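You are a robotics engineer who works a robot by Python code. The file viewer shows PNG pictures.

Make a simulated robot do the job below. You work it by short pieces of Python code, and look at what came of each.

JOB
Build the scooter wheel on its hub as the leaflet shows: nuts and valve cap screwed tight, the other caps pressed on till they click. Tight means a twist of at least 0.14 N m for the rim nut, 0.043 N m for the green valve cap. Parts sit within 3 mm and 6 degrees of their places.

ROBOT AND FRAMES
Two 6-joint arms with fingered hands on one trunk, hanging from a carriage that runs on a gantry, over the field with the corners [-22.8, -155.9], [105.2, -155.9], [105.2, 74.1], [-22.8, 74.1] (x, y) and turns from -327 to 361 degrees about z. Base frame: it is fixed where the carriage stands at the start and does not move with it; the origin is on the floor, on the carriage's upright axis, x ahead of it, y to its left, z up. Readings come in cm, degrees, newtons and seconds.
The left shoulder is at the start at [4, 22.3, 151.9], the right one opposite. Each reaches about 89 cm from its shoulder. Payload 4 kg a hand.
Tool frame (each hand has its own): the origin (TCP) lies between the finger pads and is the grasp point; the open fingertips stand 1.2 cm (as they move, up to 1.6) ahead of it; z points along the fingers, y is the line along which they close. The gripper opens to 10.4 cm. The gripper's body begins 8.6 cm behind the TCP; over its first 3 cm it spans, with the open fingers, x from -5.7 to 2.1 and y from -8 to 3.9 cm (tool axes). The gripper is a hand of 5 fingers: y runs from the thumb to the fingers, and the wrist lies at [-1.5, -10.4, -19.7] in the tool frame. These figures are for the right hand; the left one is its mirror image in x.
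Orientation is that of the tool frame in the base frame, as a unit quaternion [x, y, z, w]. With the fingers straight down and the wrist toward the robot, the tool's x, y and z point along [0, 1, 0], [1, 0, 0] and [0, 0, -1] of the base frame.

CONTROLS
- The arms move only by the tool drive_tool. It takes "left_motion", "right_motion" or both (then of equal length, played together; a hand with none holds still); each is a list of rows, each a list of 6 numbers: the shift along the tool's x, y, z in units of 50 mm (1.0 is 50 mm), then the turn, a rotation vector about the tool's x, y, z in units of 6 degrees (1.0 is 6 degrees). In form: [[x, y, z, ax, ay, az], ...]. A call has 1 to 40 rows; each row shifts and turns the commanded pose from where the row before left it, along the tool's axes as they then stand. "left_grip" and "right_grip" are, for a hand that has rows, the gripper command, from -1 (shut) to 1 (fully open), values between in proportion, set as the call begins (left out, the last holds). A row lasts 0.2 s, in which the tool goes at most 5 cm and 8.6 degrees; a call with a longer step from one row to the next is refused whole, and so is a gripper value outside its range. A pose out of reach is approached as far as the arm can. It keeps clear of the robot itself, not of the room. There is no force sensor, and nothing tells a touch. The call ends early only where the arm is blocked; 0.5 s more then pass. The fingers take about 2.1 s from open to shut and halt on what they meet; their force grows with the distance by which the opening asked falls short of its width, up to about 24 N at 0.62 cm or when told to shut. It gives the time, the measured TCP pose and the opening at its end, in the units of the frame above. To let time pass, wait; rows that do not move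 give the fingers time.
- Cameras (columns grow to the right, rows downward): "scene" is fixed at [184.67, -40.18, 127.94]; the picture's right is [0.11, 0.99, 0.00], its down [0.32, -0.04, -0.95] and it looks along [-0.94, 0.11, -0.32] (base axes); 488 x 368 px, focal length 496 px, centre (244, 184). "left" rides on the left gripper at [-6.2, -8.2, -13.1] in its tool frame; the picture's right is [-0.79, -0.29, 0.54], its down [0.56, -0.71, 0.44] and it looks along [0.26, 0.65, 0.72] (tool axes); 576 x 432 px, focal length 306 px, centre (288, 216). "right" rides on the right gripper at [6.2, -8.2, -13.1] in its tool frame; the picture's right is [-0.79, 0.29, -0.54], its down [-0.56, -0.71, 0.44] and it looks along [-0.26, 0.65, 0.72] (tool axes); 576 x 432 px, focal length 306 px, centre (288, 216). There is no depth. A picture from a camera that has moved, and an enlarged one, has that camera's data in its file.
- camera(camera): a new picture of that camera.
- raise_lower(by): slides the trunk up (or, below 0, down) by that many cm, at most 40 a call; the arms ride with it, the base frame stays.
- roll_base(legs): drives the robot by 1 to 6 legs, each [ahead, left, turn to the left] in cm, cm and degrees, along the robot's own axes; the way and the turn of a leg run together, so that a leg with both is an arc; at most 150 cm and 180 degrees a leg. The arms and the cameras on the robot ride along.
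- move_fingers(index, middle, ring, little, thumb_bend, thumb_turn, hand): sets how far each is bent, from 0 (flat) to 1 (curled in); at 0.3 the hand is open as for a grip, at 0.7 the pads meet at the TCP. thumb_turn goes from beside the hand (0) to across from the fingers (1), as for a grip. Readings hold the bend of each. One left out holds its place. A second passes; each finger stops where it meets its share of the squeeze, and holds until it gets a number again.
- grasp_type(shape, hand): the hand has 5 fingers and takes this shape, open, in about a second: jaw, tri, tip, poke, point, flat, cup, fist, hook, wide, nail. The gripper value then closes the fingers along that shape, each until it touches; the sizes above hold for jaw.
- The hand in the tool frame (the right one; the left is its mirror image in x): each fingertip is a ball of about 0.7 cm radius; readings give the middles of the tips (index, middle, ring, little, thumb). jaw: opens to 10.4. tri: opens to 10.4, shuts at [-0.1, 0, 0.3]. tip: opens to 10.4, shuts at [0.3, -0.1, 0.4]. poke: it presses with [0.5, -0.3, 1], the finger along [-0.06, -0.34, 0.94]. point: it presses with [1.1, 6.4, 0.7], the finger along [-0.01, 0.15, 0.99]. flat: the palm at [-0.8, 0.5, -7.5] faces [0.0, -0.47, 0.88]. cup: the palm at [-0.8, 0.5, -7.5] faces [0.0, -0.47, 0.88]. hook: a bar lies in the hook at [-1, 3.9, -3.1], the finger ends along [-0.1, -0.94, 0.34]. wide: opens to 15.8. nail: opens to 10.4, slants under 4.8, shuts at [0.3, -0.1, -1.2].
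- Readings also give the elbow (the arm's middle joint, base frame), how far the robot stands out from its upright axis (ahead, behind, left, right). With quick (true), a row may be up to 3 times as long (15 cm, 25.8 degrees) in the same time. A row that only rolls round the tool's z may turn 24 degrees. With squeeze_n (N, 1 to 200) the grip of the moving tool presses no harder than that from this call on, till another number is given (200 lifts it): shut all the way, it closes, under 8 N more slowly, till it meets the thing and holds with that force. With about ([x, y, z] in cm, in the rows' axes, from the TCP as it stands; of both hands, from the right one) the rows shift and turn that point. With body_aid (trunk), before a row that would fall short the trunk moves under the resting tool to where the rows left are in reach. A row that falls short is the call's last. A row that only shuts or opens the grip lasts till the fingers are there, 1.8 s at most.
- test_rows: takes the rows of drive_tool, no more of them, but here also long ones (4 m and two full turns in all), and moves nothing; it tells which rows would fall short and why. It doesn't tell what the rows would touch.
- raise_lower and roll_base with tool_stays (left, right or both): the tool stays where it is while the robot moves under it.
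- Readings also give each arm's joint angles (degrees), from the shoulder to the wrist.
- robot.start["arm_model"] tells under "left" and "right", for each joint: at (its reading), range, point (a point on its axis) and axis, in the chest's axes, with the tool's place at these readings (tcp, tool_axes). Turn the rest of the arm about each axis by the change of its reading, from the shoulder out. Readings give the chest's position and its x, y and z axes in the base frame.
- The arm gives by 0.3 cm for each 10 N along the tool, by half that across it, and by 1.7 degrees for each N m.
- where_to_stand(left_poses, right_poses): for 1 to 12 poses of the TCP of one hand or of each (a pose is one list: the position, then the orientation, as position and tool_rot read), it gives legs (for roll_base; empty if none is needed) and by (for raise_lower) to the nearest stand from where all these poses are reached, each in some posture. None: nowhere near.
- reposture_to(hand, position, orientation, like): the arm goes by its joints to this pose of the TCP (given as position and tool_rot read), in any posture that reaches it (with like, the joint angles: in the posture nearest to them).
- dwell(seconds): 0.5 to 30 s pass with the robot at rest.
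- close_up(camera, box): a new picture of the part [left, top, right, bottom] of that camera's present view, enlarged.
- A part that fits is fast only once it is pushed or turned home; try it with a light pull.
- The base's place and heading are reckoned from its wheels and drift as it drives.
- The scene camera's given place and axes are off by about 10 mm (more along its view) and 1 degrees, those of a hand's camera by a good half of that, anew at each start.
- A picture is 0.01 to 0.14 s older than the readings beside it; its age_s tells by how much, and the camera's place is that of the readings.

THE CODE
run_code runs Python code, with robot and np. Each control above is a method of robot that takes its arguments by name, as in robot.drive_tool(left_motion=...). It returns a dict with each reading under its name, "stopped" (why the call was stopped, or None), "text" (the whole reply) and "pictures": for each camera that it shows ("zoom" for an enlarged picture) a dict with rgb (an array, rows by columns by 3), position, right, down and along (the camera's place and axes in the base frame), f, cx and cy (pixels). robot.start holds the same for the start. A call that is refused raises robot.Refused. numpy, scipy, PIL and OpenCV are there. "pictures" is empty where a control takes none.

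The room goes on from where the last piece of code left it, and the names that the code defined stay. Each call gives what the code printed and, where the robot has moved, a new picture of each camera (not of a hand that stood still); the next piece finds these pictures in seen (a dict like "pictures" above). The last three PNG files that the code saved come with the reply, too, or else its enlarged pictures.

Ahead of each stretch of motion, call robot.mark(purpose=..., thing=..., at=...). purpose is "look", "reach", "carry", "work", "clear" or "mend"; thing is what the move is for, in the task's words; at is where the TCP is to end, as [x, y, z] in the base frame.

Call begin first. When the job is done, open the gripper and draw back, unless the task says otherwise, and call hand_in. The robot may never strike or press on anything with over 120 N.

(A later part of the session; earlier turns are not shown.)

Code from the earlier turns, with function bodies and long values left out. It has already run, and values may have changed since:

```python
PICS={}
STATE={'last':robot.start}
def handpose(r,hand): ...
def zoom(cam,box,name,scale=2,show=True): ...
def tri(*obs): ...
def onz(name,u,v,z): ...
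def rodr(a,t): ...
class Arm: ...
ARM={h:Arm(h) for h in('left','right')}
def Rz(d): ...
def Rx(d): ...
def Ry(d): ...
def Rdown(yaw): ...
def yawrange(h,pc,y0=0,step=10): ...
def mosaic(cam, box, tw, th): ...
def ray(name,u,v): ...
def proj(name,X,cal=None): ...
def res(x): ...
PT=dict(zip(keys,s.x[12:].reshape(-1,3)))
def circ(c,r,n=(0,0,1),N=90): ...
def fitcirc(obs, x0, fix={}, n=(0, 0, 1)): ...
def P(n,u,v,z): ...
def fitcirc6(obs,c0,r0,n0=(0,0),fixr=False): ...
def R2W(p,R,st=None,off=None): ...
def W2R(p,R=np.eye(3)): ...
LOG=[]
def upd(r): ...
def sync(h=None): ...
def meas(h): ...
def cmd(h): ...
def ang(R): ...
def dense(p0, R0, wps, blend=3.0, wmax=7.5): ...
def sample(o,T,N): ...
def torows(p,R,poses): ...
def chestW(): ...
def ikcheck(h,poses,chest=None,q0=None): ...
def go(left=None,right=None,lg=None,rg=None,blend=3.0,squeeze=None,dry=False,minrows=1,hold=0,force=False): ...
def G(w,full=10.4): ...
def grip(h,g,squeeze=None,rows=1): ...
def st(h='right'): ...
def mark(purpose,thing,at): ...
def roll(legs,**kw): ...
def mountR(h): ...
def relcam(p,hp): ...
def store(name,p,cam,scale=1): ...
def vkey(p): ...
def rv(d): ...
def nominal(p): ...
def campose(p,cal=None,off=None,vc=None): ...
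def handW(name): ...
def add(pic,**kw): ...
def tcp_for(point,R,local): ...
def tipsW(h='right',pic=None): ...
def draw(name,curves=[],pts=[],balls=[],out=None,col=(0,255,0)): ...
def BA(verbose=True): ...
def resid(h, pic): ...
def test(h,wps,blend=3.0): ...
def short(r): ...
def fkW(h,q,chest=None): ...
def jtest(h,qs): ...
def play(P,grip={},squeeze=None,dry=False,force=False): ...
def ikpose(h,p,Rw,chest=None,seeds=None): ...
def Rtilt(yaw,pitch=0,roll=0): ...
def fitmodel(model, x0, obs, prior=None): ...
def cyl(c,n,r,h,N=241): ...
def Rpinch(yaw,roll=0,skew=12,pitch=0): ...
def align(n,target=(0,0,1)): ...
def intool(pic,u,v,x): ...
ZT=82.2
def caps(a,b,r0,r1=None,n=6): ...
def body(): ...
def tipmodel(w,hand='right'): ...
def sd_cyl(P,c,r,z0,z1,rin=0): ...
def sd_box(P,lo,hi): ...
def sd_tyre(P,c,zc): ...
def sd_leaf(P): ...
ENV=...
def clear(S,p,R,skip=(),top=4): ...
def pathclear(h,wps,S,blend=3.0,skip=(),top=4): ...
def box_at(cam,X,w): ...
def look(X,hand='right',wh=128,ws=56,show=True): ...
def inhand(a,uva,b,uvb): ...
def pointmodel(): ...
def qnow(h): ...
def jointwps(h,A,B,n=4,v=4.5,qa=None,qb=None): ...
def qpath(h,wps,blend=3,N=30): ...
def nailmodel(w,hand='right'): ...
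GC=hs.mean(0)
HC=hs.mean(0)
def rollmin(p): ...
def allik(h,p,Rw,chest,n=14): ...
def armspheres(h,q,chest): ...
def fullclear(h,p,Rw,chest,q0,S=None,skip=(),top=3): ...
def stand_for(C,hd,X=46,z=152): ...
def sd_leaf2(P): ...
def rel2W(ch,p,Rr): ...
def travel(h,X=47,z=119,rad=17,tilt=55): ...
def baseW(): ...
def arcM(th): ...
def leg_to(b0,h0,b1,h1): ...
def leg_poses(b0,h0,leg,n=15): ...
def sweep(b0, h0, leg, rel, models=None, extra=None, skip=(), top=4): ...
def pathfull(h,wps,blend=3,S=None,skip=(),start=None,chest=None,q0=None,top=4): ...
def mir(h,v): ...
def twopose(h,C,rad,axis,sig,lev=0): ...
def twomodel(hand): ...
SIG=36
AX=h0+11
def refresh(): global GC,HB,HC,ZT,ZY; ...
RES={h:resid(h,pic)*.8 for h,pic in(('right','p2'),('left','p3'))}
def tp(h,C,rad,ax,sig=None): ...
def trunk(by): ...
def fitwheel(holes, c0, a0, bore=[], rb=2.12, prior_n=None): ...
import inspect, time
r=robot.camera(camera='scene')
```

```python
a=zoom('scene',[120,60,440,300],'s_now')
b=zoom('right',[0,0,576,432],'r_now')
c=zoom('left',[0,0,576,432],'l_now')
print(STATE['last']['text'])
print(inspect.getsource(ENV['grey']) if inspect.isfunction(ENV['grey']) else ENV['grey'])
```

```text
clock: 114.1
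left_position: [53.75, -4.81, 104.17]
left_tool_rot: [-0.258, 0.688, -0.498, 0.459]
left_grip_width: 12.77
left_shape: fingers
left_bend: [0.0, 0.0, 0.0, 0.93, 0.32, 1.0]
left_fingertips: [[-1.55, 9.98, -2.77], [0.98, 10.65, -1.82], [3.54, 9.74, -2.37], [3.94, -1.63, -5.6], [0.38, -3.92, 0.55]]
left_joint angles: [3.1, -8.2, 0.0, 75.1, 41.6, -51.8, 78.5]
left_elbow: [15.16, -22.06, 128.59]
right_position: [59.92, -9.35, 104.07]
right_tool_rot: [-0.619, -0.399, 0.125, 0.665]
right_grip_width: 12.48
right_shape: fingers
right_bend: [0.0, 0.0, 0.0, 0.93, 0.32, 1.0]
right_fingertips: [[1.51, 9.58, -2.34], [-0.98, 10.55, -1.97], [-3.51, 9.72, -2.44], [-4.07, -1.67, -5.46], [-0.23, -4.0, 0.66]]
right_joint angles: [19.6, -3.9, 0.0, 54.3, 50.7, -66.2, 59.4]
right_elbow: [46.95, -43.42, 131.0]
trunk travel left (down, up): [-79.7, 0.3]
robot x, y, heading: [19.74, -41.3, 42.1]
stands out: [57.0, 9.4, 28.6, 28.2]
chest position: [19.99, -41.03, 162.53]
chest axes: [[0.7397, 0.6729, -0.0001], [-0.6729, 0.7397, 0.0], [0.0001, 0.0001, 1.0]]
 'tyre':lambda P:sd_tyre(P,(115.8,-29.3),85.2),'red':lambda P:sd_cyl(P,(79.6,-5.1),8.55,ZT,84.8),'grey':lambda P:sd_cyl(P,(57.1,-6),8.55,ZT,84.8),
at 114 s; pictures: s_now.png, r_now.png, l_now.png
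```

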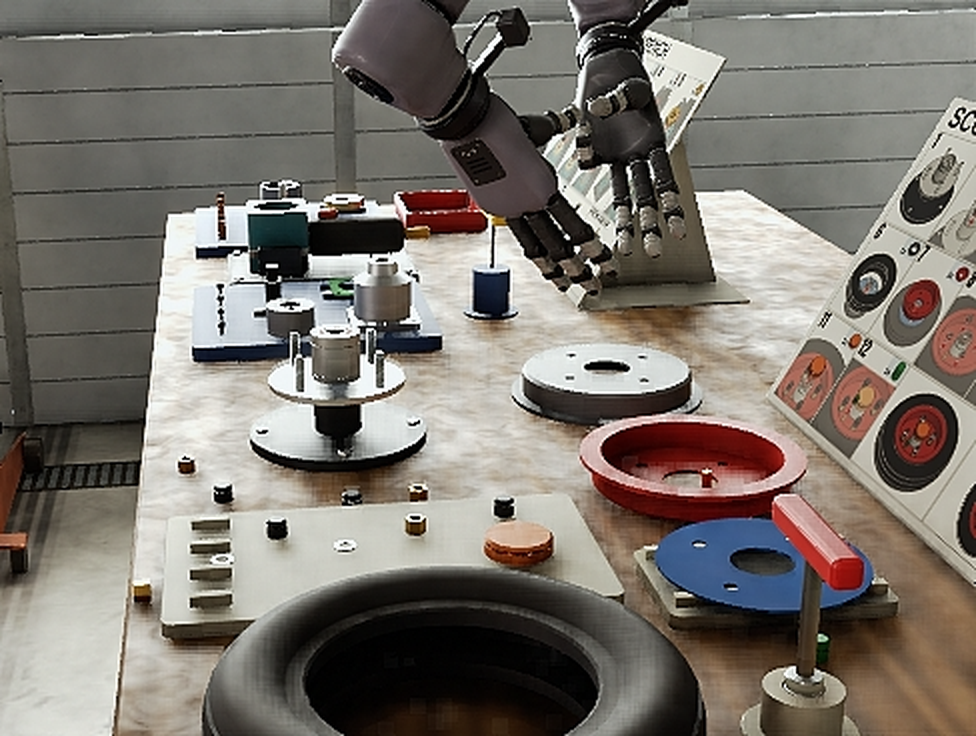

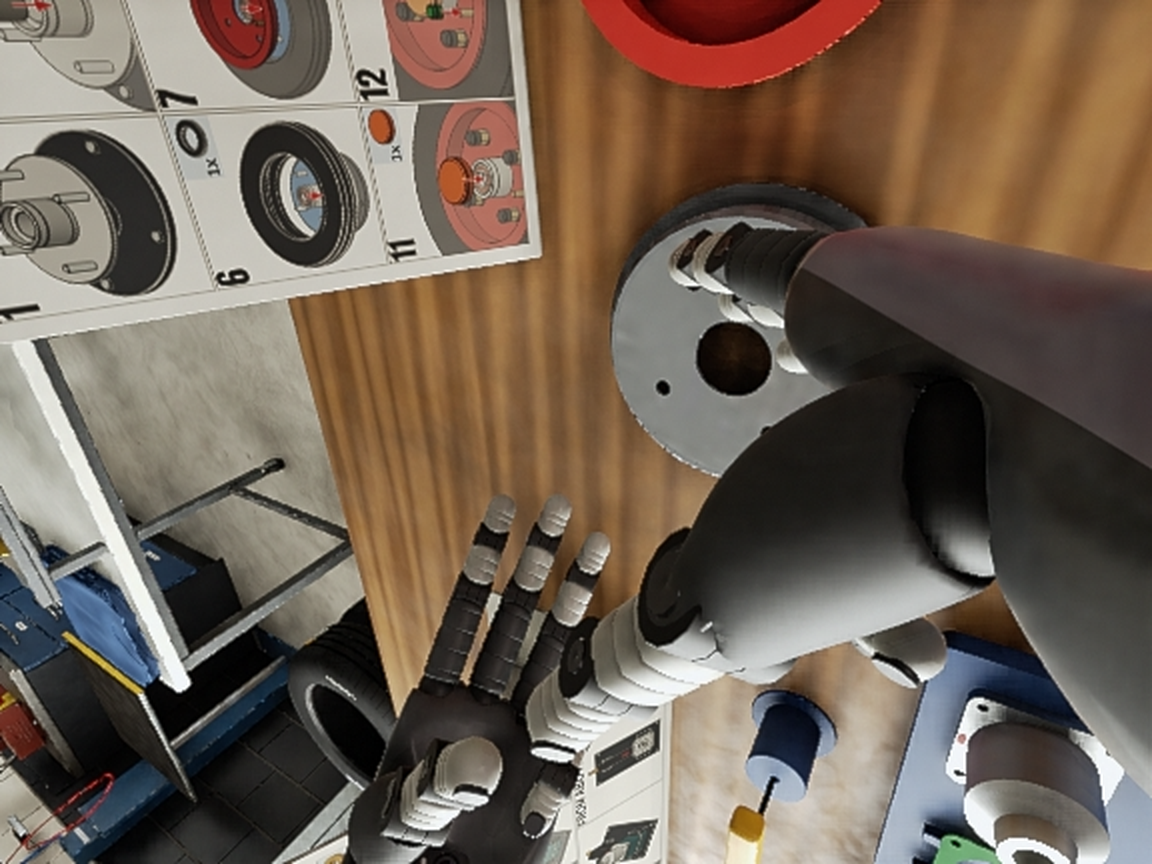

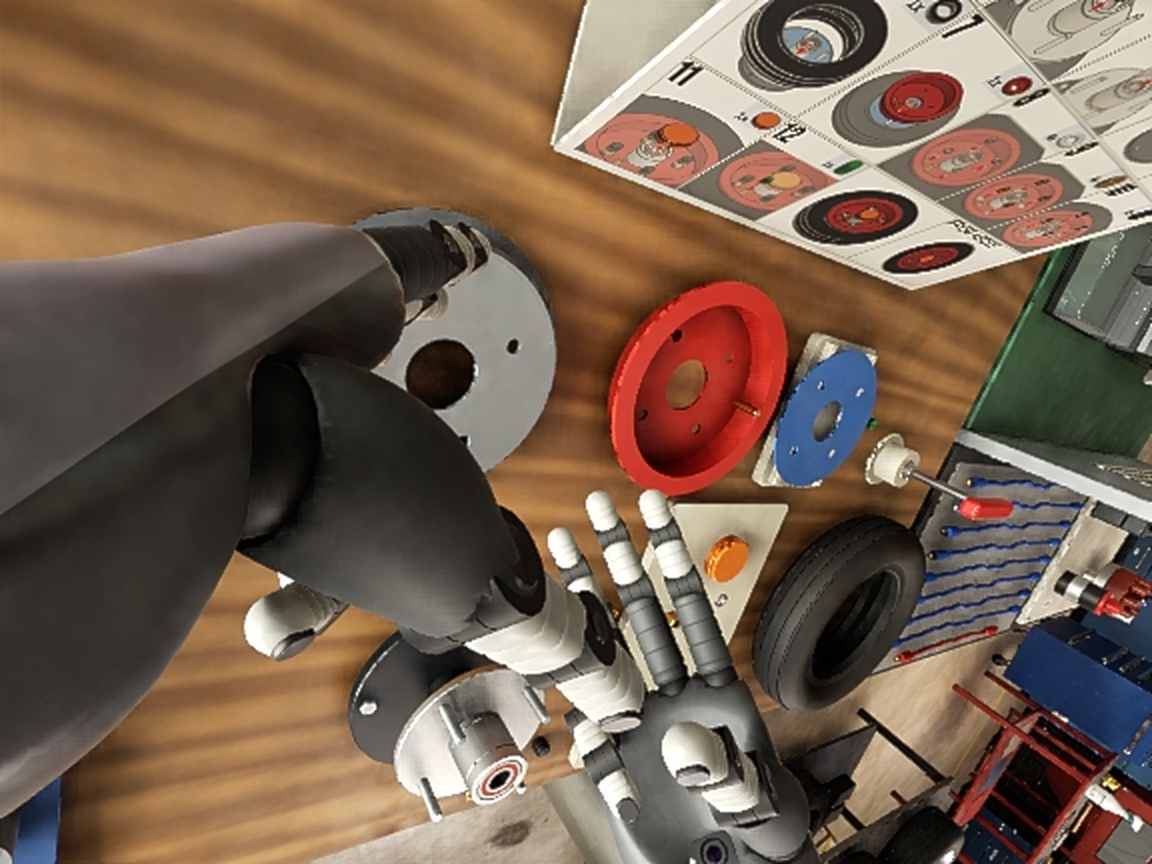

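```python
for k in 'ABCD':
    X=PT['g'+k]; print(k,X,np.degrees(np.arctan2(*(X-GC)[1::-1])),[ (n,proj(n,X).round()) for n in('q1','q2','q4')])
seen_=set()
for L in LOG:
    for h in('left','right'):
        if h+'_fingertips' in L:
            key=(h,L.get(h+'_shape'),round(L[h+'_grip_width']))
            if key not in seen_:
                seen_.add(key); print(key,L[h+'_grip_width'],L[h+'_fingertips'],L.get(h+'_bend'))
print(RES,SIG,AX)
print(ARM['right'].rng, ARM['left'].rng)
```

```text
A [53.28 -8.04 84.6 ] -153.75287121574675 [('q1', array([1032.,  574.])), ('q2', array([-229.,  271.])), ('q4', array([322., 623.]))]
B [55.36 -1.86 84.59] 116.45494536153784 [('q1', array([669., 384.])), ('q2', array([   1., -118.])), ('q4', array([604., 637.]))]
C [61.56 -3.96 84.59] 26.280253633426984 [('q1', array([805.,  23.])), ('q2', array([341.,  90.])), ('q4', array([589., 726.]))]
D [ 59.48 -10.14  84.59] -63.5896157009458 [('q1', array([1222.,  212.])), ('q2', array([134., 430.])), ('q4', array([294., 711.]))]
('left', 'jaw', 10) 10.4 [[-1.03, 5.79, 0.28], [1.02, 5.84, 0.31], [3.09, 5.89, 0.02], [5.45, 5.4, -1.77], [-0.04, -5.91, 0.21]] [0.3, 0.3, 0.3, 0.3, 0.3, 0.98]
('right', 'jaw', 10) 10.39 [[1.11, 5.82, 0.33], [-1.01, 5.88, 0.41], [-3.13, 5.97, 0.0], [-5.52, 5.53, -1.81], [0.03, -5.88, 0.17]] [0.3, 0.3, 0.3, 0.3, 0.3, 0.98]
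('right', 'tip', 10) 9.92 [[1.1, 5.73, 0.32], [-1.01, -0.46, -4.2], [-2.55, -0.81, -5.11], [-4.16, -1.0, -5.64], [0.03, -5.88, 0.17]] [0.32, 0.9, 0.92, 0.92, 0.3, 0.98]
('right', 'tip', 3) 3.48 [[0.86, 2.43, 0.32], [-1.05, -0.37, -4.7], [-2.57, -0.75, -5.47], [-4.18, -1.04, -6.18], [-0.05, -2.72, 0.27]] [0.57, 0.93, 0.95, 0.96, 0.57, 1.0]
('right', 'tip', 2) 1.6 [[0.79, 1.53, 0.4], [-0.97, -0.42, -5.28], [-2.57, -0.79, -6.13], [-4.22, -1.03, -6.58], [-0.13, -1.37, 0.24]] [0.63, 0.97, 0.99, 0.99, 0.64, 1.0]
('right', 'tip', 4) 3.53 [[0.84, 2.24, 0.43], [-1.05, -0.42, -4.8], [-2.63, -0.69, -5.59], [-4.22, -1.01, -6.23], [-0.06, -2.54, 0.27]] [0.58, 0.93, 0.96, 0.97, 0.57, 1.0]
('right', 'tip', 5) 4.76 [[0.74, 2.95, 0.45], [-1.05, -0.42, -4.8], [-2.64, -0.69, -5.51], [-4.22, -1.01, -6.23], [0.03, -3.14, 0.34]] [0.52, 0.93, 0.95, 0.96, 0.54, 1.0]
('right', 'tip', 1) 0.68 [[0.57, 0.96, 0.45], [-0.94, -0.43, -5.2], [-2.6, -0.68, -6.05], [-4.19, -1.0, -6.56], [-0.17, -1.24, 0.23]] [0.67, 0.96, 0.98, 0.99, 0.65, 1.0]
('right', 'tip', 6) 6.23 [[0.92, 3.67, 0.43], [-1.03, -0.41, -4.84], [-2.58, -0.71, -5.54], [-4.21, -0.96, -6.22], [-0.02, -3.88, 0.27]] [0.47, 0.93, 0.95, 0.96, 0.46, 1.0]
('right', 'fingers', 6) 5.79 [[0.98, 4.96, 0.28], [-1.13, -1.03, -4.95], [-2.67, -1.29, -5.62], [-4.11, -1.41, -6.08], [1.57, -2.2, 0.2]] [0.37, 0.95, 0.96, 0.96, 0.54, 0.89]
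('right', 'fingers', 8) 7.51 [[1.23, 6.58, -0.06], [-0.99, -1.11, -4.85], [-2.56, -1.49, -5.46], [-4.07, -1.57, -5.87], [2.91, -2.32, 0.01]] [0.27, 0.95, 0.95, 0.95, 0.45, 0.79]
('right', 'fingers', 11) 11.04 [[1.48, 9.61, -2.52], [-0.99, -1.11, -4.85], [-2.56, -1.49, -5.46], [-4.07, -1.57, -5.87], [7.73, -1.3, -2.7]] [0.0, 0.95, 0.95, 0.95, 0.38, 0.35]
('right', 'nail', 10) 9.87 [[1.11, 5.8, 0.23], [-1.0, -0.38, -4.81], [-2.59, -0.84, -5.58], [-4.17, -1.05, -6.12], [0.24, -5.94, 0.17]] [0.31, 0.93, 0.95, 0.95, 0.3, 0.96]
('right', 'nail', 3) 2.66 [[0.85, 1.91, -1.21], [-1.0, -0.41, -4.74], [-2.65, -0.7, -5.48], [-4.24, -1.03, -6.24], [0.08, -2.17, -1.34]] [0.71, 0.93, 0.95, 0.96, 0.5, 1.0]
('right', 'nail', 2) 1.78 [[0.74, 1.23, -1.22], [-1.0, -0.41, -4.74], [-2.65, -0.7, -5.48], [-4.24, -1.03, -6.24], [0.05, -1.55, -1.32]] [0.73, 0.93, 0.95, 0.96, 0.5, 1.0]
('right', 'nail', 1) 0.82 [[0.6, 1.01, -1.11], [-0.99, -0.27, -5.63], [-2.65, -0.61, -6.41], [-4.21, -0.84, -6.94], [0.09, -1.43, -1.28]] [0.74, 0.99, 1.0, 1.0, 0.5, 1.0]
('right', 'wide', 14) 14.0 [[1.29, 8.18, -1.54], [-0.98, 8.32, -1.39], [-3.31, 7.62, -1.3], [-5.82, 6.98, -3.06], [0.14, -7.08, -0.42]] [0.14, 0.16, 0.18, 0.09, 0.0, 0.96]
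('right', 'fingers', 12) 12.05 [[1.47, 9.62, -2.41], [-1.01, 8.95, -0.91], [-3.03, 4.46, -0.42], [-5.08, 3.98, -1.27], [-0.18, -3.46, 0.52]] [0.0, 0.13, 0.42, 0.45, 0.33, 1.0]
('left', 'fingers', 9) 8.92 [[-1.28, 8.08, -1.0], [1.03, 9.79, -1.27], [2.67, 1.19, -0.23], [4.58, 1.41, -0.92], [0.08, -2.05, 0.3]] [0.13, 0.07, 0.68, 0.63, 0.51, 1.0]
('left', 'fingers', 11) 10.94 [[-1.55, 9.98, -2.77], [1.03, 10.69, -1.97], [2.53, -1.55, -4.93], [4.02, -1.77, -5.11], [0.08, -2.05, 0.3]] [0.0, 0.0, 0.93, 0.91, 0.59, 1.0]
('left', 'fingers', 13) 12.58 [[-1.55, 9.98, -2.77], [1.03, 10.69, -1.97], [3.51, 9.68, -2.41], [3.94, -1.63, -5.6], [0.29, -3.73, 0.52]] [0.0, 0.0, 0.0, 0.93, 0.14, 1.0]
{'right': array([ 0.06, -0.13,  0.01]), 'left': array([-0.15, -0.14,  0.03])} 36 53.5121041283615
[[ -66.  170.]
 [ -23.  147.]
 [   2.  144.]
 [-164.  164.]
 [-115.  115.]
 [-172.  172.]] [[ -66.  170.]
 [ -23.  147.]
 [   2.  144.]
 [-164.  164.]
 [-115.  115.]
 [-172.  172.]]
at 114 s; pictures: none, as the robot has not moved
```

```python
gc,gR,ga=fitwheel([('q4',2,310,635),('q4',1,594,643),('q4',3,302,724),('q2',0,373,95),('q1',1,696,352)],GC,26.3)
def rimcurves(c,R,rw=7.5,rf=8.55,hh=2.55):
    n=R[:,2]
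    return [circ(c,rw,n,181),circ(c,2.12,n),circ(c-n*(hh-.3),rf,n,181)]+[circ(c+R@(4.6*np.array([np.cos(k*np.pi/2),np.sin(k*np.pi/2),0])),.46,n,30) for k in range(4)]
for n in('q1','q2','q4'): draw(n,rimcurves(gc,gR))
```

```text
wheel [58.26 -6.26 84.6  -0.72  0.65 30.08] +- [0.03 0.02 0.02 0.32 0.44 0.26] rms 1.19
at 114 s; pictures: q1.png, q2.png, q4.png
```

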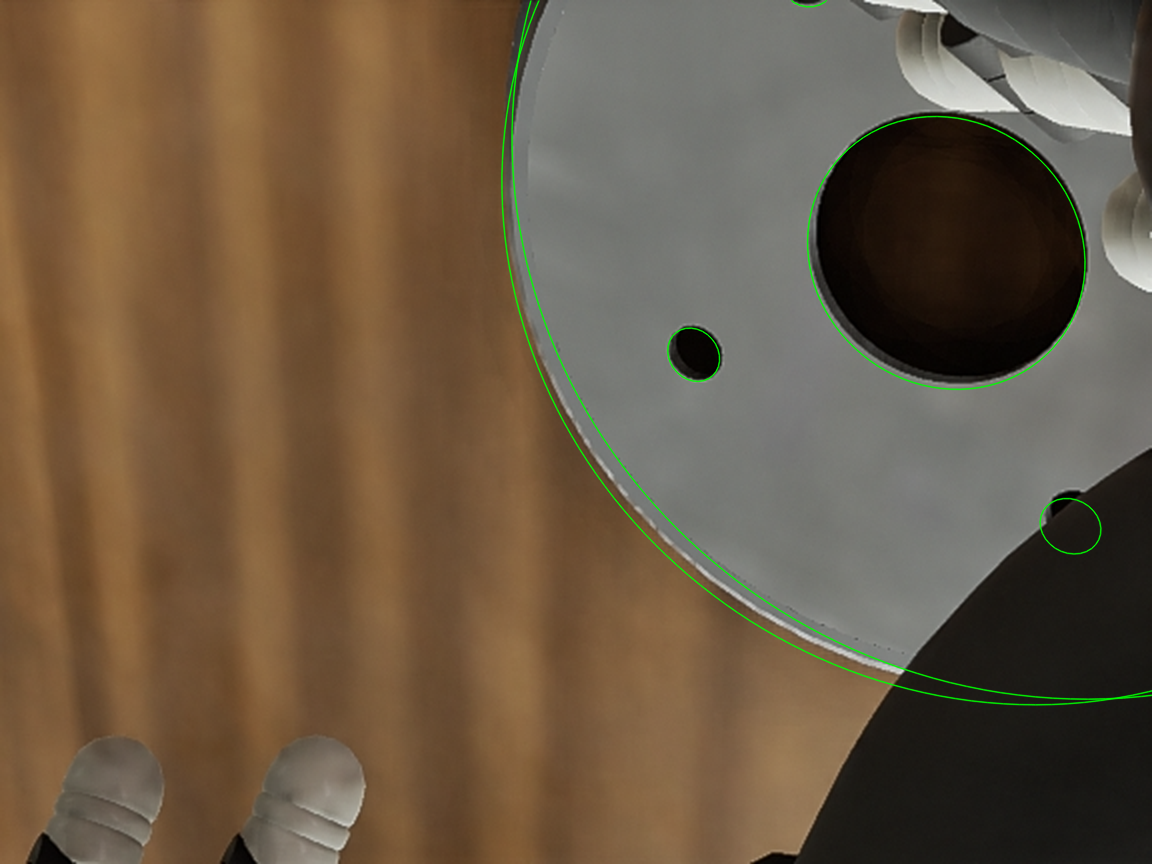

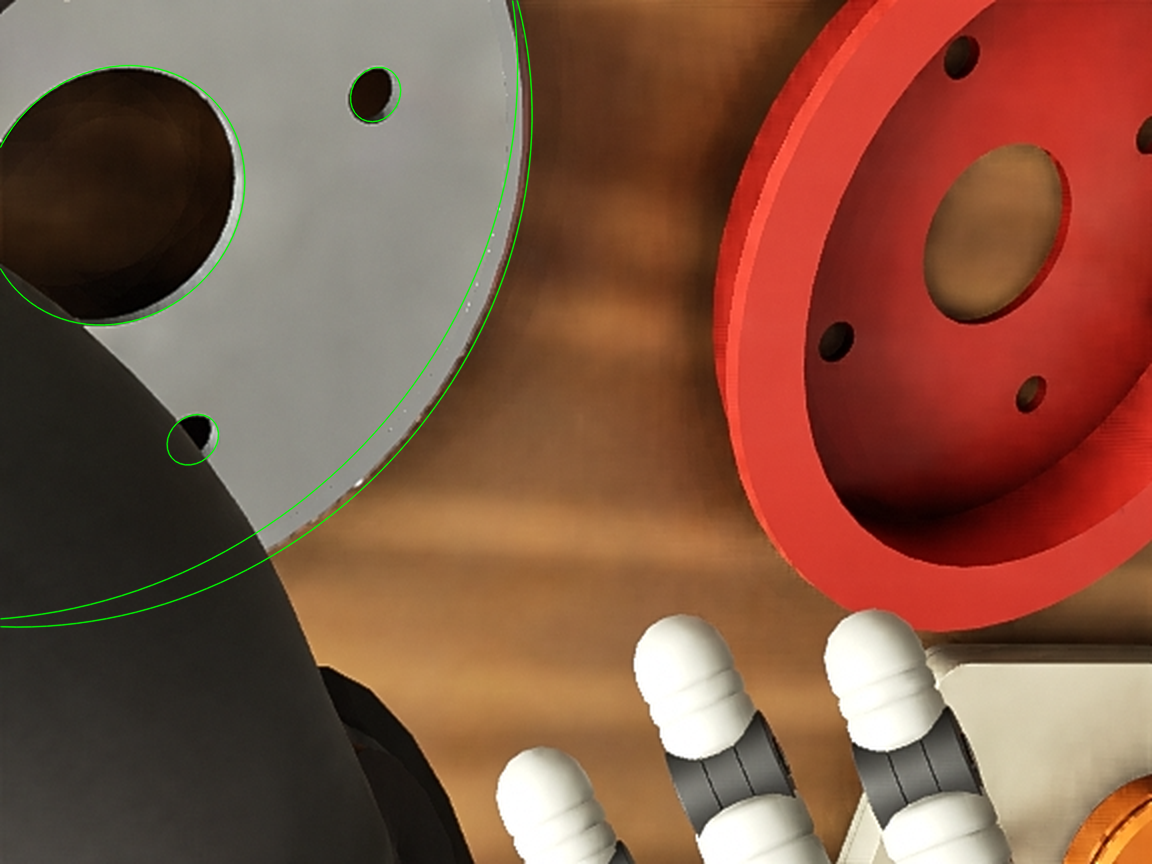

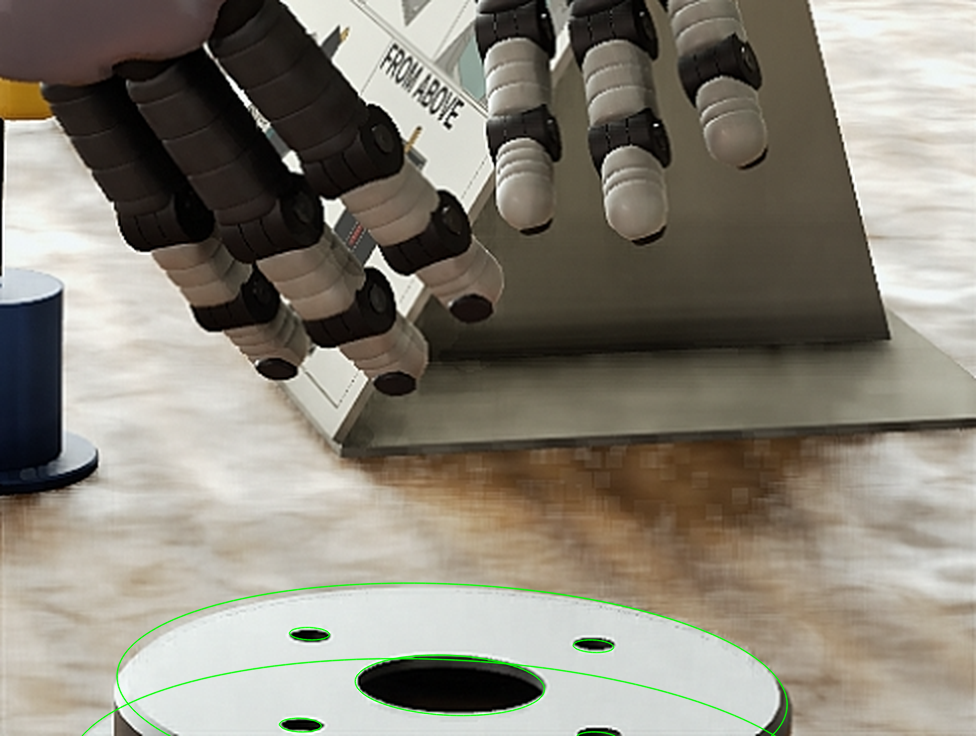

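```python
GC=np.array([58.25,-6.22,84.59]); GA=30.1
ENV['grey']=lambda P:np.minimum(sd_cyl(P,GC[:2],7.5,ZT,84.6),sd_cyl(P,GC[:2],8.55,ZT,82.35))
def tipsat(w):
    ws=[1,3.5,6.2,10.4]
    I=np.array([np.interp(w,ws,v) for v in([.6,.84,.92,1.1],[1.1,2.35,3.67,5.8],[.45,.4,.42,.32])])
    T=np.array([np.interp(w,ws,v) for v in([-.15,-.05,-.02,.03],[-1.35,-2.62,-3.88,-5.9],[.23,.27,.27,.18])])
    return I,T
def chord(h,C,d,axis,rho=25,w=10.2,N=np.eye(3)):
    I,T=tipsat(w); I=mir(h,I);T=mir(h,T); a=(I-T)/np.linalg.norm(I-T); f=np.array([0,0,1.]); f-=a*(f@a); f/=np.linalg.norm(f)
    fw=Rz(axis)[:,0]; out=Rz(axis)[:,1]*(1 if h=='left' else -1)
    fW=np.array([0,0,-1.])*np.cos(np.radians(rho))-out*np.sin(np.radians(rho))
    R=N@np.c_[fw,fW,np.cross(fw,fW)]@np.c_[a,f,np.cross(a,f)].T
    return np.array(C)+N@(d*out)-R@((I+T)/2),R
b0,h0=baseW(); print(b0,h0)
for z in(162.5,157,152,147):
  for rho in(20,30):
    for dax in(-10,0,10):
        o=[]
        for h in('left','right'):
            for zz in(83.5,95):
                e,q=ikpose(h,*chord(h,[GC[0],GC[1],zz],5.6,h0+dax,rho),chest=[b0[0],b0[1],z,h0]); o.append((e,q.astype(int).tolist()))
        print(z,rho,dax,o)
```

```text
[ 19.97 -41.16 162.54] 42.444743090406284
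162.5 20 -10 [(np.float64(6.34), [28, -11, 17, 41, -7, -34]), (0.0, [19, -13, 45, 14, -29, -7]), (np.float64(4.38), [28, -8, 15, 100, 3, -78]), (0.0, [10, -17, 48, -26, -20, 41])]
162.5 20 0 [(np.float64(5.47), [29, -10, 14, 67, -1, -52]), (0.0, [14, -15, 48, -3, -24, 13]), (np.float64(5.25), [28, -10, 14, 63, -1, -48]), (0.0, [14, -15, 48, -3, -24, 13])]
162.5 20 10 [(np.float64(4.5), [28, -8, 15, 98, 3, -76]), (0.0, [10, -17, 48, -27, -20, 41]), (np.float64(6.44), [29, -11, 17, 43, -7, -36]), (0.0, [19, -13, 45, 14, -29, -8])]
162.5 30 -10 [(np.float64(7.76), [30, -8, 18, 56, -12, -40]), (0.0, [22, -9, 41, 36, -32, -19]), (np.float64(4.88), [27, -7, 16, 96, -4, -67]), (0.0, [10, -14, 52, 5, -20, 19])]
162.5 30 0 [(np.float64(5.9), [28, -8, 17, 70, -8, -48]), (0.0, [15, -11, 50, 23, -27, -2]), (np.float64(6.27), [28, -8, 18, 68, -8, -46]), (0.0, [15, -11, 50, 23, -27, -2])]
162.5 30 10 [(np.float64(4.99), [27, -8, 17, 87, -4, -59]), (0.0, [10, -14, 52, 4, -20, 19]), (np.float64(7.74), [30, -8, 18, 56, -12, -40]), (0.0, [22, -8, 41, 36, -32, -20])]
157 20 -10 [(np.float64(2.23), [36, -11, 6, 41, -7, -32]), (0.0, [13, -15, 64, 7, -42, -3]), (np.float64(3.87), [22, -15, 20, -11, -4, 31]), (0.0, [5, -20, 67, -19, -33, 29])]
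157 20 0 [(np.float64(1.09), [32, -12, 9, 35, -2, -20]), (0.0, [8, -18, 67, -4, -37, 11]), (np.float64(1.07), [32, -12, 10, 34, -2, -19]), (0.0, [8, -18, 67, -4, -37, 11])]
157 20 10 [(np.float64(3.91), [22, -15, 20, -11, -4, 31]), (0.0, [5, -20, 67, -19, -33, 29]), (np.float64(2.22), [36, -10, 6, 41, -8, -32]), (0.0, [13, -15, 64, 8, -42, -3])]
157 30 -10 [(np.float64(3.43), [35, -7, 10, 60, -17, -43]), (0.0, [14, -11, 63, 25, -44, -8]), (np.float64(0.25), [29, -9, 16, 70, -5, -41]), (0.0, [4, -17, 70, 1, -32, 20])]
157 30 0 [(np.float64(1.52), [26, -9, 24, 47, -13, -25]), (0.0, [9, -14, 68, 14, -38, 5]), (np.float64(1.53), [26, -9, 24, 47, -13, -25]), (0.0, [9, -13, 68, 14, -38, 5])]
157 30 10 [(np.float64(0.26), [29, -9, 16, 70, -5, -41]), (0.0, [4, -17, 70, 1, -32, 20]), (np.float64(3.44), [35, -6, 10, 60, -17, -43]), (0.0, [14, -10, 63, 25, -44, -8])]
152 20 -10 [(0.0, [21, -12, 40, 16, -26, -9]), (0.0, [10, -17, 76, 4, -51, -2]), (0.0, [12, -16, 43, -30, -16, 46]), (np.float64(0.41), [2, -23, 79, -18, -43, 24])]
152 20 0 [(0.0, [15, -15, 44, -3, -21, 13]), (0.0, [6, -20, 79, -6, -47, 10]), (0.0, [15, -15, 44, -3, -21, 13]), (0.0, [6, -20, 79, -6, -47, 10])]
152 20 10 [(0.0, [12, -16, 43, -30, -16, 46]), (np.float64(0.55), [3, -23, 79, -19, -42, 24]), (0.0, [21, -12, 40, 16, -26, -9]), (0.0, [10, -17, 76, 4, -51, -2])]
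152 30 -10 [(0.0, [25, -8, 35, 41, -29, -24]), (0.0, [11, -12, 76, 20, -53, -3]), (0.0, [11, -14, 48, 6, -18, 18]), (0.0, [2, -19, 82, -2, -42, 20])]
152 30 0 [(0.0, [16, -11, 45, 26, -24, -5]), (0.0, [6, -16, 80, 10, -48, 8]), (0.0, [16, -11, 45, 26, -25, -5]), (0.0, [6, -15, 80, 10, -48, 8])]
152 30 10 [(0.0, [11, -14, 48, 5, -17, 19]), (0.0, [2, -19, 82, -2, -42, 20]), (0.0, [25, -8, 35, 41, -30, -24]), (0.0, [11, -12, 76, 20, -53, -3])]
147 20 -10 [(0.0, [14, -14, 60, 9, -38, -4]), (0.0, [9, -19, 86, 2, -60, -1]), (0.0, [6, -19, 62, -20, -30, 31]), (np.float64(3.95), [2, -23, 89, -19, -51, 20])]
147 20 0 [(0.0, [9, -17, 62, -4, -34, 12]), (0.0, [5, -23, 88, -8, -56, 9]), (0.0, [9, -17, 62, -4, -34, 12]), (0.0, [5, -23, 88, -8, -56, 9])]
147 20 10 [(0.0, [6, -20, 62, -20, -30, 31]), (np.float64(4.09), [2, -23, 89, -19, -51, 20]), (0.0, [14, -14, 60, 9, -39, -4]), (0.0, [9, -19, 86, 2, -60, -1])]
147 30 -10 [(0.0, [15, -10, 58, 27, -41, -10]), (0.0, [10, -14, 86, 16, -62, 0]), (0.0, [5, -16, 66, 2, -29, 20]), (0.0, [1, -22, 92, -4, -51, 19])]
147 30 0 [(0.0, [10, -13, 63, 16, -35, 4]), (0.0, [5, -18, 90, 7, -57, 9]), (0.0, [10, -13, 63, 16, -36, 3]), (0.0, [5, -18, 90, 7, -57, 9])]
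147 30 10 [(0.0, [5, -16, 65, 1, -29, 20]), (0.0, [1, -22, 92, -4, -51, 19]), (0.0, [15, -10, 58, 27, -41, -10]), (0.0, [10, -14, 86, 16, -62, 0])]
at 114 s; pictures: none, as the robot has not moved
```

```python
def chord2(h,C,d,axis,rho,beta,w=10.2,N=np.eye(3)):
    return chord(h,C,d,axis+(beta if h=='right' else -beta),rho,w,N)
for X in(51.7,56,60):
  for z in(152,147,142):
    for rho,beta in((30,0),(35,0),(40,0),(30,15),(35,15),(40,15),(35,25)):
        o=[]
        for zz in(83.5,95):
            e,q=ikpose('right',*chord2('right',[X,0,zz],5.6,0,rho,beta),chest=[0,0,z,0],seeds=[[15,-8,60,30,-40,-10]]); o.append((float(e),q.astype(int).tolist(),round(float(q[1]-rollmin(q[0])),1)))
        print(X,z,rho,beta,o)
```

```text
51.7 152 30 0 [(0.0, [16, -11, 46, 26, -25, -5], -1.5), (0.0, [6, -16, 80, 10, -48, 8], -6.5)]
51.7 152 35 0 [(0.0, [17, -9, 44, 39, -26, -13], 0.5), (0.0, [6, -13, 80, 18, -48, 7], -3.5)]
51.7 152 40 0 [(0.0, [19, -6, 40, 54, -28, -22], 3.9), (0.0, [6, -11, 79, 26, -48, 5], -1.5)]
51.7 152 30 15 [(0.0, [33, -6, 21, 53, -30, -39], 9.2), (0.0, [14, -11, 73, 24, -56, -8], -1.5)]
51.7 152 35 15 [(0.9, [28, -5, 30, 52, -35, -33], 8.2), (0.0, [14, -9, 71, 31, -56, -9], 0.5)]
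51.7 152 40 15 [(1.73, [27, -4, 32, 57, -38, -33], 8.8), (0.0, [16, -6, 69, 39, -57, -10], 3.5)]
51.7 152 35 25 [(2.88, [30, -5, 31, 48, -42, -35], 9.0), (0.0, [22, -7, 62, 38, -61, -19], 3.9)]
51.7 147 30 0 [(0.0, [10, -13, 64, 16, -36, 3], -3.5), (0.0, [5, -18, 90, 7, -57, 9], -8.5)]
51.7 147 35 0 [(0.0, [10, -11, 63, 26, -36, 0], -1.5), (0.0, [5, -15, 90, 14, -56, 9], -5.5)]
51.7 147 40 0 [(0.0, [11, -8, 62, 36, -37, -5], 1.5), (0.0, [4, -13, 90, 22, -56, 10], -3.5)]
51.7 147 30 15 [(0.0, [19, -9, 54, 31, -44, -16], 0.9), (0.0, [12, -13, 83, 20, -64, -4], -3.5)]
51.7 147 35 15 [(0.0, [20, -7, 51, 40, -45, -20], 3.2), (0.0, [13, -10, 82, 27, -64, -3], -0.5)]
51.7 147 40 15 [(0.0, [23, -5, 46, 49, -46, -24], 6.3), (0.0, [13, -8, 80, 34, -64, -3], 1.5)]
51.7 147 35 25 [(0.0, [32, -5, 33, 49, -47, -35], 9.8), (0.0, [19, -8, 74, 34, -69, -12], 1.9)]
51.7 142 30 0 [(0.0, [6, -15, 77, 11, -45, 7], -5.5), (0.0, [5, -20, 98, 4, -65, 10], -10.5)]
51.7 142 35 0 [(0.0, [6, -13, 76, 19, -45, 5], -3.5), (0.0, [5, -18, 98, 11, -65, 11], -8.5)]
51.7 142 40 0 [(0.0, [7, -10, 76, 28, -45, 3], -0.5), (0.0, [4, -15, 98, 18, -64, 13], -5.5)]
51.7 142 30 15 [(0.0, [14, -10, 69, 25, -53, -9], -0.5), (0.0, [12, -14, 92, 17, -72, -1], -4.5)]
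51.7 142 35 15 [(0.0, [15, -8, 67, 33, -54, -10], 1.5), (0.0, [13, -11, 91, 24, -72, 1], -1.5)]
51.7 142 40 15 [(0.0, [17, -6, 65, 40, -54, -12], 3.5), (0.0, [13, -9, 90, 31, -72, 2], 0.5)]
51.7 142 35 25 [(0.0, [23, -6, 57, 39, -58, -21], 5.3), (0.0, [19, -9, 84, 31, -76, -7], 0.9)]
56 152 30 0 [(0.02, [35, -9, 16, 48, -16, -25], 7.0), (0.0, [13, -14, 70, 11, -45, 9], -4.5)]
56 152 35 0 [(0.69, [29, -8, 26, 48, -21, -21], 5.6), (0.0, [14, -12, 70, 19, -45, 7], -2.5)]
56 152 40 0 [(1.31, [27, -6, 31, 54, -24, -22], 6.8), (0.0, [14, -10, 69, 28, -45, 5], -0.5)]
56 152 30 15 [(2.88, [30, -8, 30, 37, -30, -22], 6.0), (0.0, [22, -10, 61, 26, -52, -9], 0.9)]
56 152 35 15 [(3.58, [31, -6, 30, 44, -33, -24], 8.4), (0.0, [24, -8, 58, 34, -52, -10], 3.6)]
56 152 40 15 [(4.31, [31, -4, 30, 51, -35, -26], 10.4), (0.0, [25, -6, 55, 42, -53, -13], 6.0)]
56 152 35 25 [(5.57, [33, -5, 30, 43, -40, -29], 10.2), (0.0, [33, -6, 44, 42, -55, -23], 9.2)]
56 147 30 0 [(0.0, [19, -12, 51, 18, -32, 3], -2.1), (0.0, [12, -16, 81, 8, -54, 11], -6.5)]
56 147 35 0 [(0.0, [19, -10, 50, 29, -33, -2], -0.1), (0.0, [12, -14, 81, 15, -54, 11], -4.5)]
56 147 40 0 [(0.0, [21, -7, 48, 40, -33, -8], 3.6), (0.0, [12, -11, 80, 23, -53, 10], -1.5)]
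56 147 30 15 [(0.0, [31, -8, 34, 38, -37, -22], 6.4), (0.0, [20, -11, 73, 22, -61, -4], -0.8)]
56 147 35 15 [(0.0, [39, -5, 19, 54, -36, -35], 12.6), (0.0, [21, -9, 71, 29, -61, -4], 1.6)]
56 147 40 15 [(0.9, [33, -4, 31, 53, -41, -28], 11.2), (0.0, [22, -7, 69, 36, -61, -5], 3.9)]
56 147 35 25 [(2.3, [36, -5, 30, 46, -45, -31], 11.4), (0.0, [28, -7, 61, 36, -65, -14], 6.2)]
56 142 30 0 [(0.0, [14, -13, 67, 12, -42, 8], -3.5), (0.0, [12, -18, 89, 5, -63, 13], -8.5)]
56 142 35 0 [(0.0, [15, -11, 66, 21, -43, 6], -1.5), (0.0, [12, -15, 90, 12, -62, 13], -5.5)]
56 142 40 0 [(0.0, [15, -9, 65, 30, -43, 3], 0.5), (0.0, [12, -13, 89, 19, -62, 14], -3.5)]
56 142 30 15 [(0.0, [23, -9, 56, 28, -49, -11], 2.3), (0.0, [20, -12, 82, 19, -69, 0], -1.8)]
56 142 35 15 [(0.0, [25, -7, 53, 36, -50, -13], 5.0), (0.0, [20, -10, 81, 26, -69, 1], 0.2)]
56 142 40 15 [(0.0, [27, -5, 49, 44, -50, -16], 7.8), (0.0, [21, -8, 79, 33, -69, 1], 2.6)]
56 142 35 25 [(0.0, [36, -5, 36, 45, -52, -28], 11.4), (0.0, [27, -8, 72, 33, -73, -8], 4.8)]
60 152 30 0 [(3.32, [36, -10, 15, 26, -13, -3], 6.4), (0.0, [22, -13, 59, 13, -42, 10], -2.1)]
60 152 35 0 [(3.64, [35, -8, 19, 39, -16, -11], 8.0), (0.0, [22, -11, 58, 21, -42, 7], -0.1)]
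60 152 40 0 [(4.15, [33, -7, 23, 48, -19, -16], 8.2), (0.0, [22, -9, 57, 31, -42, 3], 1.9)]
60 152 30 15 [(5.47, [32, -8, 30, 30, -29, -15], 6.8), (0.0, [32, -8, 45, 30, -46, -12], 6.8)]
60 152 35 15 [(6.24, [32, -6, 30, 37, -31, -16], 8.8), (0.0, [35, -7, 40, 39, -47, -15], 9.0)]
60 152 40 15 [(6.89, [33, -5, 30, 44, -33, -18], 10.2), (0.0, [39, -5, 32, 49, -46, -21], 12.6)]
60 152 35 25 [(8.18, [34, -5, 30, 38, -39, -23], 10.6), (1.37, [44, -5, 26, 45, -49, -28], 14.6)]
60 147 30 0 [(0.0, [30, -10, 33, 24, -25, -1], 4.0), (0.0, [19, -14, 71, 9, -51, 12], -4.1)]
60 147 35 0 [(0.0, [33, -8, 30, 39, -26, -10], 7.2), (0.0, [19, -12, 71, 17, -51, 11], -2.1)]
60 147 40 0 [(0.11, [38, -5, 19, 60, -26, -27], 12.2), (0.0, [19, -10, 70, 24, -50, 10], -0.1)]
60 147 30 15 [(2.07, [35, -8, 30, 34, -35, -18], 8.0), (0.0, [28, -10, 60, 24, -57, -5], 3.2)]
60 147 35 15 [(2.76, [36, -6, 30, 41, -37, -20], 10.4), (0.0, [29, -8, 58, 31, -57, -6], 5.6)]
60 147 40 15 [(3.47, [36, -4, 30, 48, -39, -22], 12.4), (0.0, [31, -6, 55, 39, -57, -8], 8.4)]
60 147 35 25 [(4.97, [37, -5, 30, 41, -44, -25], 11.8), (0.0, [39, -6, 42, 40, -59, -19], 11.6)]
60 142 30 0 [(0.0, [23, -12, 54, 14, -39, 8], -0.7), (0.0, [19, -16, 80, 6, -60, 14], -6.1)]
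60 142 35 0 [(0.0, [23, -10, 54, 24, -39, 5], 1.3), (0.0, [19, -14, 80, 13, -60, 14], -4.1)]
60 142 40 0 [(0.0, [24, -8, 52, 33, -39, 1], 3.6), (0.0, [19, -11, 80, 21, -59, 15], -1.1)]
60 142 30 15 [(0.0, [35, -8, 38, 33, -43, -15], 8.0), (0.0, [27, -11, 71, 21, -65, -1], 1.8)]
60 142 35 15 [(0.0, [39, -6, 30, 43, -42, -21], 11.6), (0.0, [28, -9, 69, 28, -65, 0], 4.2)]
60 142 40 15 [(0.56, [46, -4, 15, 57, -41, -32], 16.4), (0.0, [28, -7, 67, 35, -65, -1], 6.2)]
60 142 35 25 [(2.02, [40, -5, 31, 43, -49, -26], 13.0), (0.0, [36, -7, 57, 35, -68, -11], 9.4)]
at 114 s; pictures: none, as the robot has not moved
```

```python
def chordp(h,C,axis,press=0,rho=38,beta=10,rc=8.24,N=np.eye(3),w=10.2):
    I,T=tipsat(w); d=np.sqrt(rc**2-(np.linalg.norm(I-T)/2)**2)
    p,R=chord2(h,C,d,axis,rho,beta,w,N); out=N@Rz(axis)[:,1]*(1 if h=='left' else -1)
    return p-press*out,R
TM={h:tipmodel(10.2,h) for h in('left','right')}
ch=(np.array([b0[0],b0[1],151.]),Rz(h0)); q0=[15,-8,60,30,-40,-10]
for beta in(10,15):
  for zz in(83.5,87,92,95):
    for h in('left','right'):
        q,e,cl=fullclear(h,*chordp(h,[GC[0],GC[1],zz],h0,beta=beta),ch,q0,TM[h],skip=('grey',)); print(beta,zz,h,q.round(0),round(e,2),round(q[1]-rollmin(q[0]),1),cl)
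print('hub')
for hd in(h0+15,h0-75):
  ch=stand_for(HC,hd,51.7,154.5); print(ch[0],hd)
  for zz in(86.8,95):
    for h in('left','right'):
        q,e,cl=fullclear(h,*chordp(h,[HC[0],HC[1],zz],hd,beta=15),ch,q0,TM[h],skip=('grey',)); print(zz,h,q.round(0),round(e,2),round(q[1]-rollmin(q[0]),1),cl)
```

```text
10 83.5 left [ 28.  -5.  30.  58. -34. -33.] 0.0 8.6 [(0.54, 'index', 'table'), (0.54, 'thumb', 'table'), (0.96, 'curl', 'table')]
10 83.5 right [ 28.  -4.  30.  58. -34. -33.] 0.0 8.7 [(-0.74, 'wrist', 'post'), (0.54, 'index', 'table'), (0.54, 'thumb', 'table')]
10 87 left [ 19.  -6.  52.  43. -42. -17.] 0.0 3.5 [(2.21, 'wrist', 'leaflet2'), (3.49, 'forearm', 'leaflet2'), (4.04, 'index', 'table')]
10 87 right [ 19.  -6.  52.  43. -42. -17.] 0.0 3.6 [(2.75, 'wrist', 'post'), (3.08, 'curl', 'red'), (4.03, 'index', 'red')]
10 92 left [ 13.  -8.  68.  34. -50.  -7.] 0.0 1.8 [(2.21, 'wrist', 'leaflet2'), (3.48, 'forearm', 'leaflet2'), (6.87, 'curl', 'leaflet')]
10 92 right [ 13.  -8.  68.  35. -50.  -7.] 0.0 2.0 [(7.26, 'curl', 'red'), (7.5, 'index', 'red'), (7.75, 'wrist', 'post')]
10 95 left [ 12.  -8.  76.  31. -55.  -3.] 0.0 1.0 [(2.46, 'wrist', 'leaflet2'), (3.96, 'forearm', 'leaflet2'), (7.26, 'curl', 'leaflet')]
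10 95 right [ 12.  -8.  76.  31. -55.  -3.] 0.0 1.1 [(10.11, 'curl', 'red'), (10.16, 'index', 'red'), (10.75, 'wrist', 'post')]
15 83.5 left [ 28.  -4.  31.  55. -38. -33.] 0.77 9.0 [(0.54, 'index', 'table'), (0.54, 'thumb', 'table'), (0.96, 'curl', 'table')]
15 83.5 right [ 28.  -4.  31.  55. -38. -33.] 0.78 9.1 [(-0.42, 'wrist', 'post'), (0.41, 'wrist', 'studs'), (0.54, 'index', 'table')]
15 87 left [ 23.  -5.  45.  47. -44. -24.] 0.0 6.3 [(2.87, 'wrist', 'leaflet2'), (4.04, 'index', 'table'), (4.04, 'thumb', 'table')]
15 87 right [ 23.  -5.  45.  48. -44. -24.] 0.0 6.4 [(2.35, 'curl', 'red'), (2.91, 'wrist', 'post'), (3.85, 'wrist', 'studs')]
15 92 left [ 17.  -6.  64.  38. -53. -12.] 0.0 3.0 [(3.11, 'wrist', 'leaflet2'), (4.45, 'forearm', 'leaflet2'), (5.85, 'curl', 'leaflet')]
15 92 right [ 17.  -6.  64.  38. -53. -12.] 0.0 3.1 [(6.93, 'curl', 'red'), (7.57, 'index', 'red'), (7.84, 'wrist', 'post')]
15 95 left [ 15.  -7.  72.  35. -58.  -8.] 0.0 2.3 [(3.11, 'wrist', 'leaflet2'), (4.88, 'forearm', 'leaflet2'), (6.73, 'curl', 'leaflet')]
15 95 right [ 15.  -7.  72.  35. -58.  -8.] 0.0 2.4 [(9.87, 'curl', 'red'), (10.22, 'index', 'red'), (10.82, 'wrist', 'post')]
hub
[ 37.94 -74.91 154.5 ] 57.444743090406284
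86.8 left [ 28.  -4.  31.  55. -38. -33.] 0.84 9.0 [(1.99, 'thumb', 'flange'), (2.26, 'index', 'flange'), (2.77, 'curl', 'flange')]
86.8 right [ 28.  -4.  31.  55. -38. -33.] 0.85 9.0 [(1.99, 'thumb', 'flange'), (2.26, 'index', 'flange'), (2.77, 'curl', 'flange')]
95 left [ 17.  -6.  63.  39. -52. -13.] 0.0 3.2 [(6.13, 'thumb', 'studs'), (6.27, 'index', 'studs'), (6.27, 'thumb', 'post')]
95 right [ 17.  -6.  63.  39. -52. -13.] 0.0 3.2 [(4.89, 'thumb', 'studs'), (5.02, 'index', 'studs'), (6.27, 'thumb', 'post')]
[ 22.19  -3.51 154.5 ] -32.555256909593716
86.8 left [ 28.  -4.  31.  55. -38. -33.] 0.84 9.0 [(1.99, 'thumb', 'flange'), (2.26, 'index', 'flange'), (2.77, 'curl', 'flange')]
86.8 right [ 28.  -4.  31.  55. -38. -33.] 0.85 9.0 [(1.99, 'thumb', 'flange'), (2.26, 'index', 'flange'), (2.77, 'curl', 'flange')]
95 left [ 17.  -6.  63.  39. -52. -13.] 0.0 3.2 [(6.13, 'thumb', 'studs'), (6.27, 'thumb', 'post'), (6.28, 'index', 'studs')]
95 right [ 17.  -6.  63.  39. -52. -13.] 0.0 3.2 [(4.89, 'thumb', 'studs'), (5.02, 'index', 'studs'), (6.27, 'thumb', 'post')]
at 114 s; pictures: none, as the robot has not moved
```

```python
for z in(151,148):
 ch=(np.array([b0[0],b0[1],z]),Rz(h0))
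 for dax,rho,beta in((0,33,10),(0,30,15),(0,30,20),(0,27,25),(5,33,12),(10,33,10),(10,36,10),(-10,33,10),(-15,33,10)):
    o=[]
    for h in('left','right'):
        for zz in(83.5,88):
            q,e,cl=fullclear(h,*chordp(h,[GC[0],GC[1],zz],h0+dax,rho=rho,beta=beta),ch,q0,TM[h],skip=('grey','table'),top=1)
            o.append((h[0],zz,round(float(e),1),round(float(q[1]-rollmin(q[0])),1))+((cl[0][0],cl[0][2]) if zz<84 else ()))
    print(z,dax,rho,beta,o)
print([ (L['right_joint angles'][:2],L['left_joint angles'][:2]) for L in LOG if 'right_joint angles' in L and min(L['right_joint angles'][1],L['left_joint angles'][1])<-8.5])
```

```text
151 0 33 10 [('l', 83.5, 0.0, 4.4, 2.77, 'leaflet2'), ('l', 88, 0.0, 0.9), ('r', 83.5, 0.0, 4.6, 0.54, 'post'), ('r', 88, 0.0, 1.0)]
151 0 30 15 [('l', 83.5, 0.0, 5.8, 3.72, 'leaflet2'), ('l', 88, 0.0, 0.9), ('r', 83.5, 0.0, 6.0, 1.14, 'red'), ('r', 88, 0.0, 1.0)]
151 0 30 20 [('l', 83.5, 0.5, 11.3, 4.3, 'leaflet2'), ('l', 88, 0.0, 3.3), ('r', 83.5, 0.5, 11.4, 0.2, 'red'), ('r', 88, 0.0, 3.4)]
151 0 27 25 [('l', 83.5, 0.9, 6.9, 3.81, 'leaflet'), ('l', 88, 0.0, 4.0), ('r', 83.5, 0.9, 7.0, -0.27, 'red'), ('r', 88, 0.0, 4.1)]
151 5 33 12 [('l', 83.5, 0.0, 2.6, 1.85, 'other'), ('l', 88, 0.0, 0.1), ('r', 83.5, 0.3, 12.7, 0.61, 'red'), ('r', 88, 0.0, 3.6)]
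151 10 33 10 [('l', 83.5, 0.0, -0.3, -0.47, 'other'), ('l', 88, 0.0, -2.0), ('r', 83.5, 0.9, 8.6, 0.05, 'red'), ('r', 88, 0.0, 5.1)]
151 10 36 10 [('l', 83.5, 0.0, 1.1, -0.45, 'other'), ('l', 88, 0.0, -0.7), ('r', 83.5, 1.5, 9.5, -0.09, 'red'), ('r', 88, 0.0, 7.0)]
151 -10 33 10 [('l', 83.5, 0.9, 8.6, 4.03, 'leaflet2'), ('l', 88, 0.0, 5.0), ('r', 83.5, 0.0, -0.2, 1.53, 'post'), ('r', 88, 0.0, -1.9)]
151 -15 33 10 [('l', 83.5, 1.9, 8.9, 3.69, 'leaflet'), ('l', 88, 0.0, 8.0), ('r', 83.5, 0.0, -1.8, 2.47, 'studs'), ('r', 88, 0.0, -3.6)]
148 0 33 10 [('l', 83.5, 0.0, 1.4, 2.77, 'leaflet2'), ('l', 88, 0.0, -0.1), ('r', 83.5, 0.0, 1.5, 0.54, 'post'), ('r', 88, 0.0, 0.0)]
148 0 30 15 [('l', 83.5, 0.0, 2.1, 3.72, 'leaflet2'), ('l', 88, 0.0, -0.2), ('r', 83.5, 0.0, 2.2, 1.14, 'red'), ('r', 88, 0.0, -0.1)]
148 0 30 20 [('l', 83.5, 0.0, 4.7, 4.3, 'leaflet2'), ('l', 88, 0.0, 1.3), ('r', 83.5, 0.0, 4.8, 0.2, 'red'), ('r', 88, 0.0, 1.4)]
148 0 27 25 [('l', 83.5, 0.0, 5.6, 3.81, 'leaflet'), ('l', 88, 0.0, 1.8), ('r', 83.5, 0.0, 5.8, -0.27, 'red'), ('r', 88, 0.0, 1.9)]
148 5 33 12 [('l', 83.5, 0.0, 0.6, 1.85, 'other'), ('l', 88, 0.0, -0.9), ('r', 83.5, 0.0, 5.0, 0.61, 'red'), ('r', 88, 0.0, 1.7)]
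148 10 33 10 [('l', 83.5, 0.0, -1.5, -0.47, 'other'), ('l', 88, 0.0, -3.1), ('r', 83.5, 0.0, 6.8, 0.05, 'red'), ('r', 88, 0.0, 3.0)]
148 10 36 10 [('l', 83.5, 0.0, -0.1, -0.45, 'other'), ('l', 88, 0.0, -1.8), ('r', 83.5, 0.0, 9.2, -0.09, 'red'), ('r', 88, 0.0, 4.6)]
148 -10 33 10 [('l', 83.5, 0.0, 6.7, 4.03, 'leaflet2'), ('l', 88, 0.0, 2.9), ('r', 83.5, 0.0, -1.3, 1.53, 'post'), ('r', 88, 0.0, -3.0)]
148 -15 33 10 [('l', 83.5, 0.0, 11.4, 3.69, 'leaflet'), ('l', 88, 0.0, 5.1), ('r', 83.5, 0.0, -3.0, 2.47, 'studs'), ('r', 88, 0.0, -4.8)]
[([-18.1, -11.3], [21.2, 20.0])]
at 114 s; pictures: none, as the robot has not moved
```

```python
def sphcurves(name,S,p,R,parts=None):
    c,_=campose(PICS[name]); out=[]
    for k,A in S.items():
        if parts and k not in parts: continue
        for s in A:
            X=p+R@s[:3]; out.append(circ(X,s[3],X-c,40))
    return out
Sb={k:np.array(v) for k,v in body().items()}
zoom('scene',[200,20,380,156],'s_w',show=False)
draw('s_w',sphcurves('s_w',Sb,*meas('right'),('wrist','cam')))
for hd in(-30,-15,0,10,20,30,38):
    ch=stand_for(GC,hd,51.7,150); o=[]
    for h in('left','right'):
        q,e,cl=fullclear(h,*chordp(h,[GC[0],GC[1],83.5],hd,rho=35,beta=12),ch,q0,TM[h],skip=('grey','table'),top=2); o.append(cl)
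    print(hd,ch[0],o)
```

```text
-30 [ 13.48  19.63 150.  ] [[(-4.44, 'wrist', 'leaflet'), (-4.1, 'forearm', 'leaflet')], [(-0.09, 'wrist', 'other'), (2.96, 'forearm', 'other')]]
-15 [  8.31   7.16 150.  ] [[(-1.13, 'wrist', 'leaflet'), (-0.41, 'forearm', 'leaflet')], [(1.83, 'wrist', 'other'), (4.23, 'curl', 'flange')]]
0 [  6.55  -6.22 150.  ] [[(-0.2, 'palm', 'leaflet'), (0.0, 'curl', 'leaflet')], [(3.46, 'palm', 'flange'), (3.67, 'wrist', 'other')]]
10 [  7.34 -15.2  150.  ] [[(-0.27, 'curl', 'leaflet'), (-0.22, 'palm', 'leaflet')], [(3.6, 'wrist', 'studs'), (3.63, 'palm', 'flange')]]
20 [  9.67 -23.9  150.  ] [[(1.87, 'curl', 'leaflet'), (2.17, 'palm', 'leaflet')], [(2.56, 'wrist', 'studs'), (3.57, 'wrist', 'post')]]
30 [ 13.48 -32.07 150.  ] [[(3.8, 'curl', 'leaflet'), (4.04, 'palm', 'leaflet')], [(1.03, 'wrist', 'post'), (1.28, 'wrist', 'studs')]]
38 [ 17.51 -38.05 150.  ] [[(3.36, 'wrist', 'leaflet2'), (4.11, 'index', 'leaflet')], [(0.05, 'wrist', 'post'), (1.2, 'wrist', 'studs')]]
at 114 s; pictures: s_w.png
```

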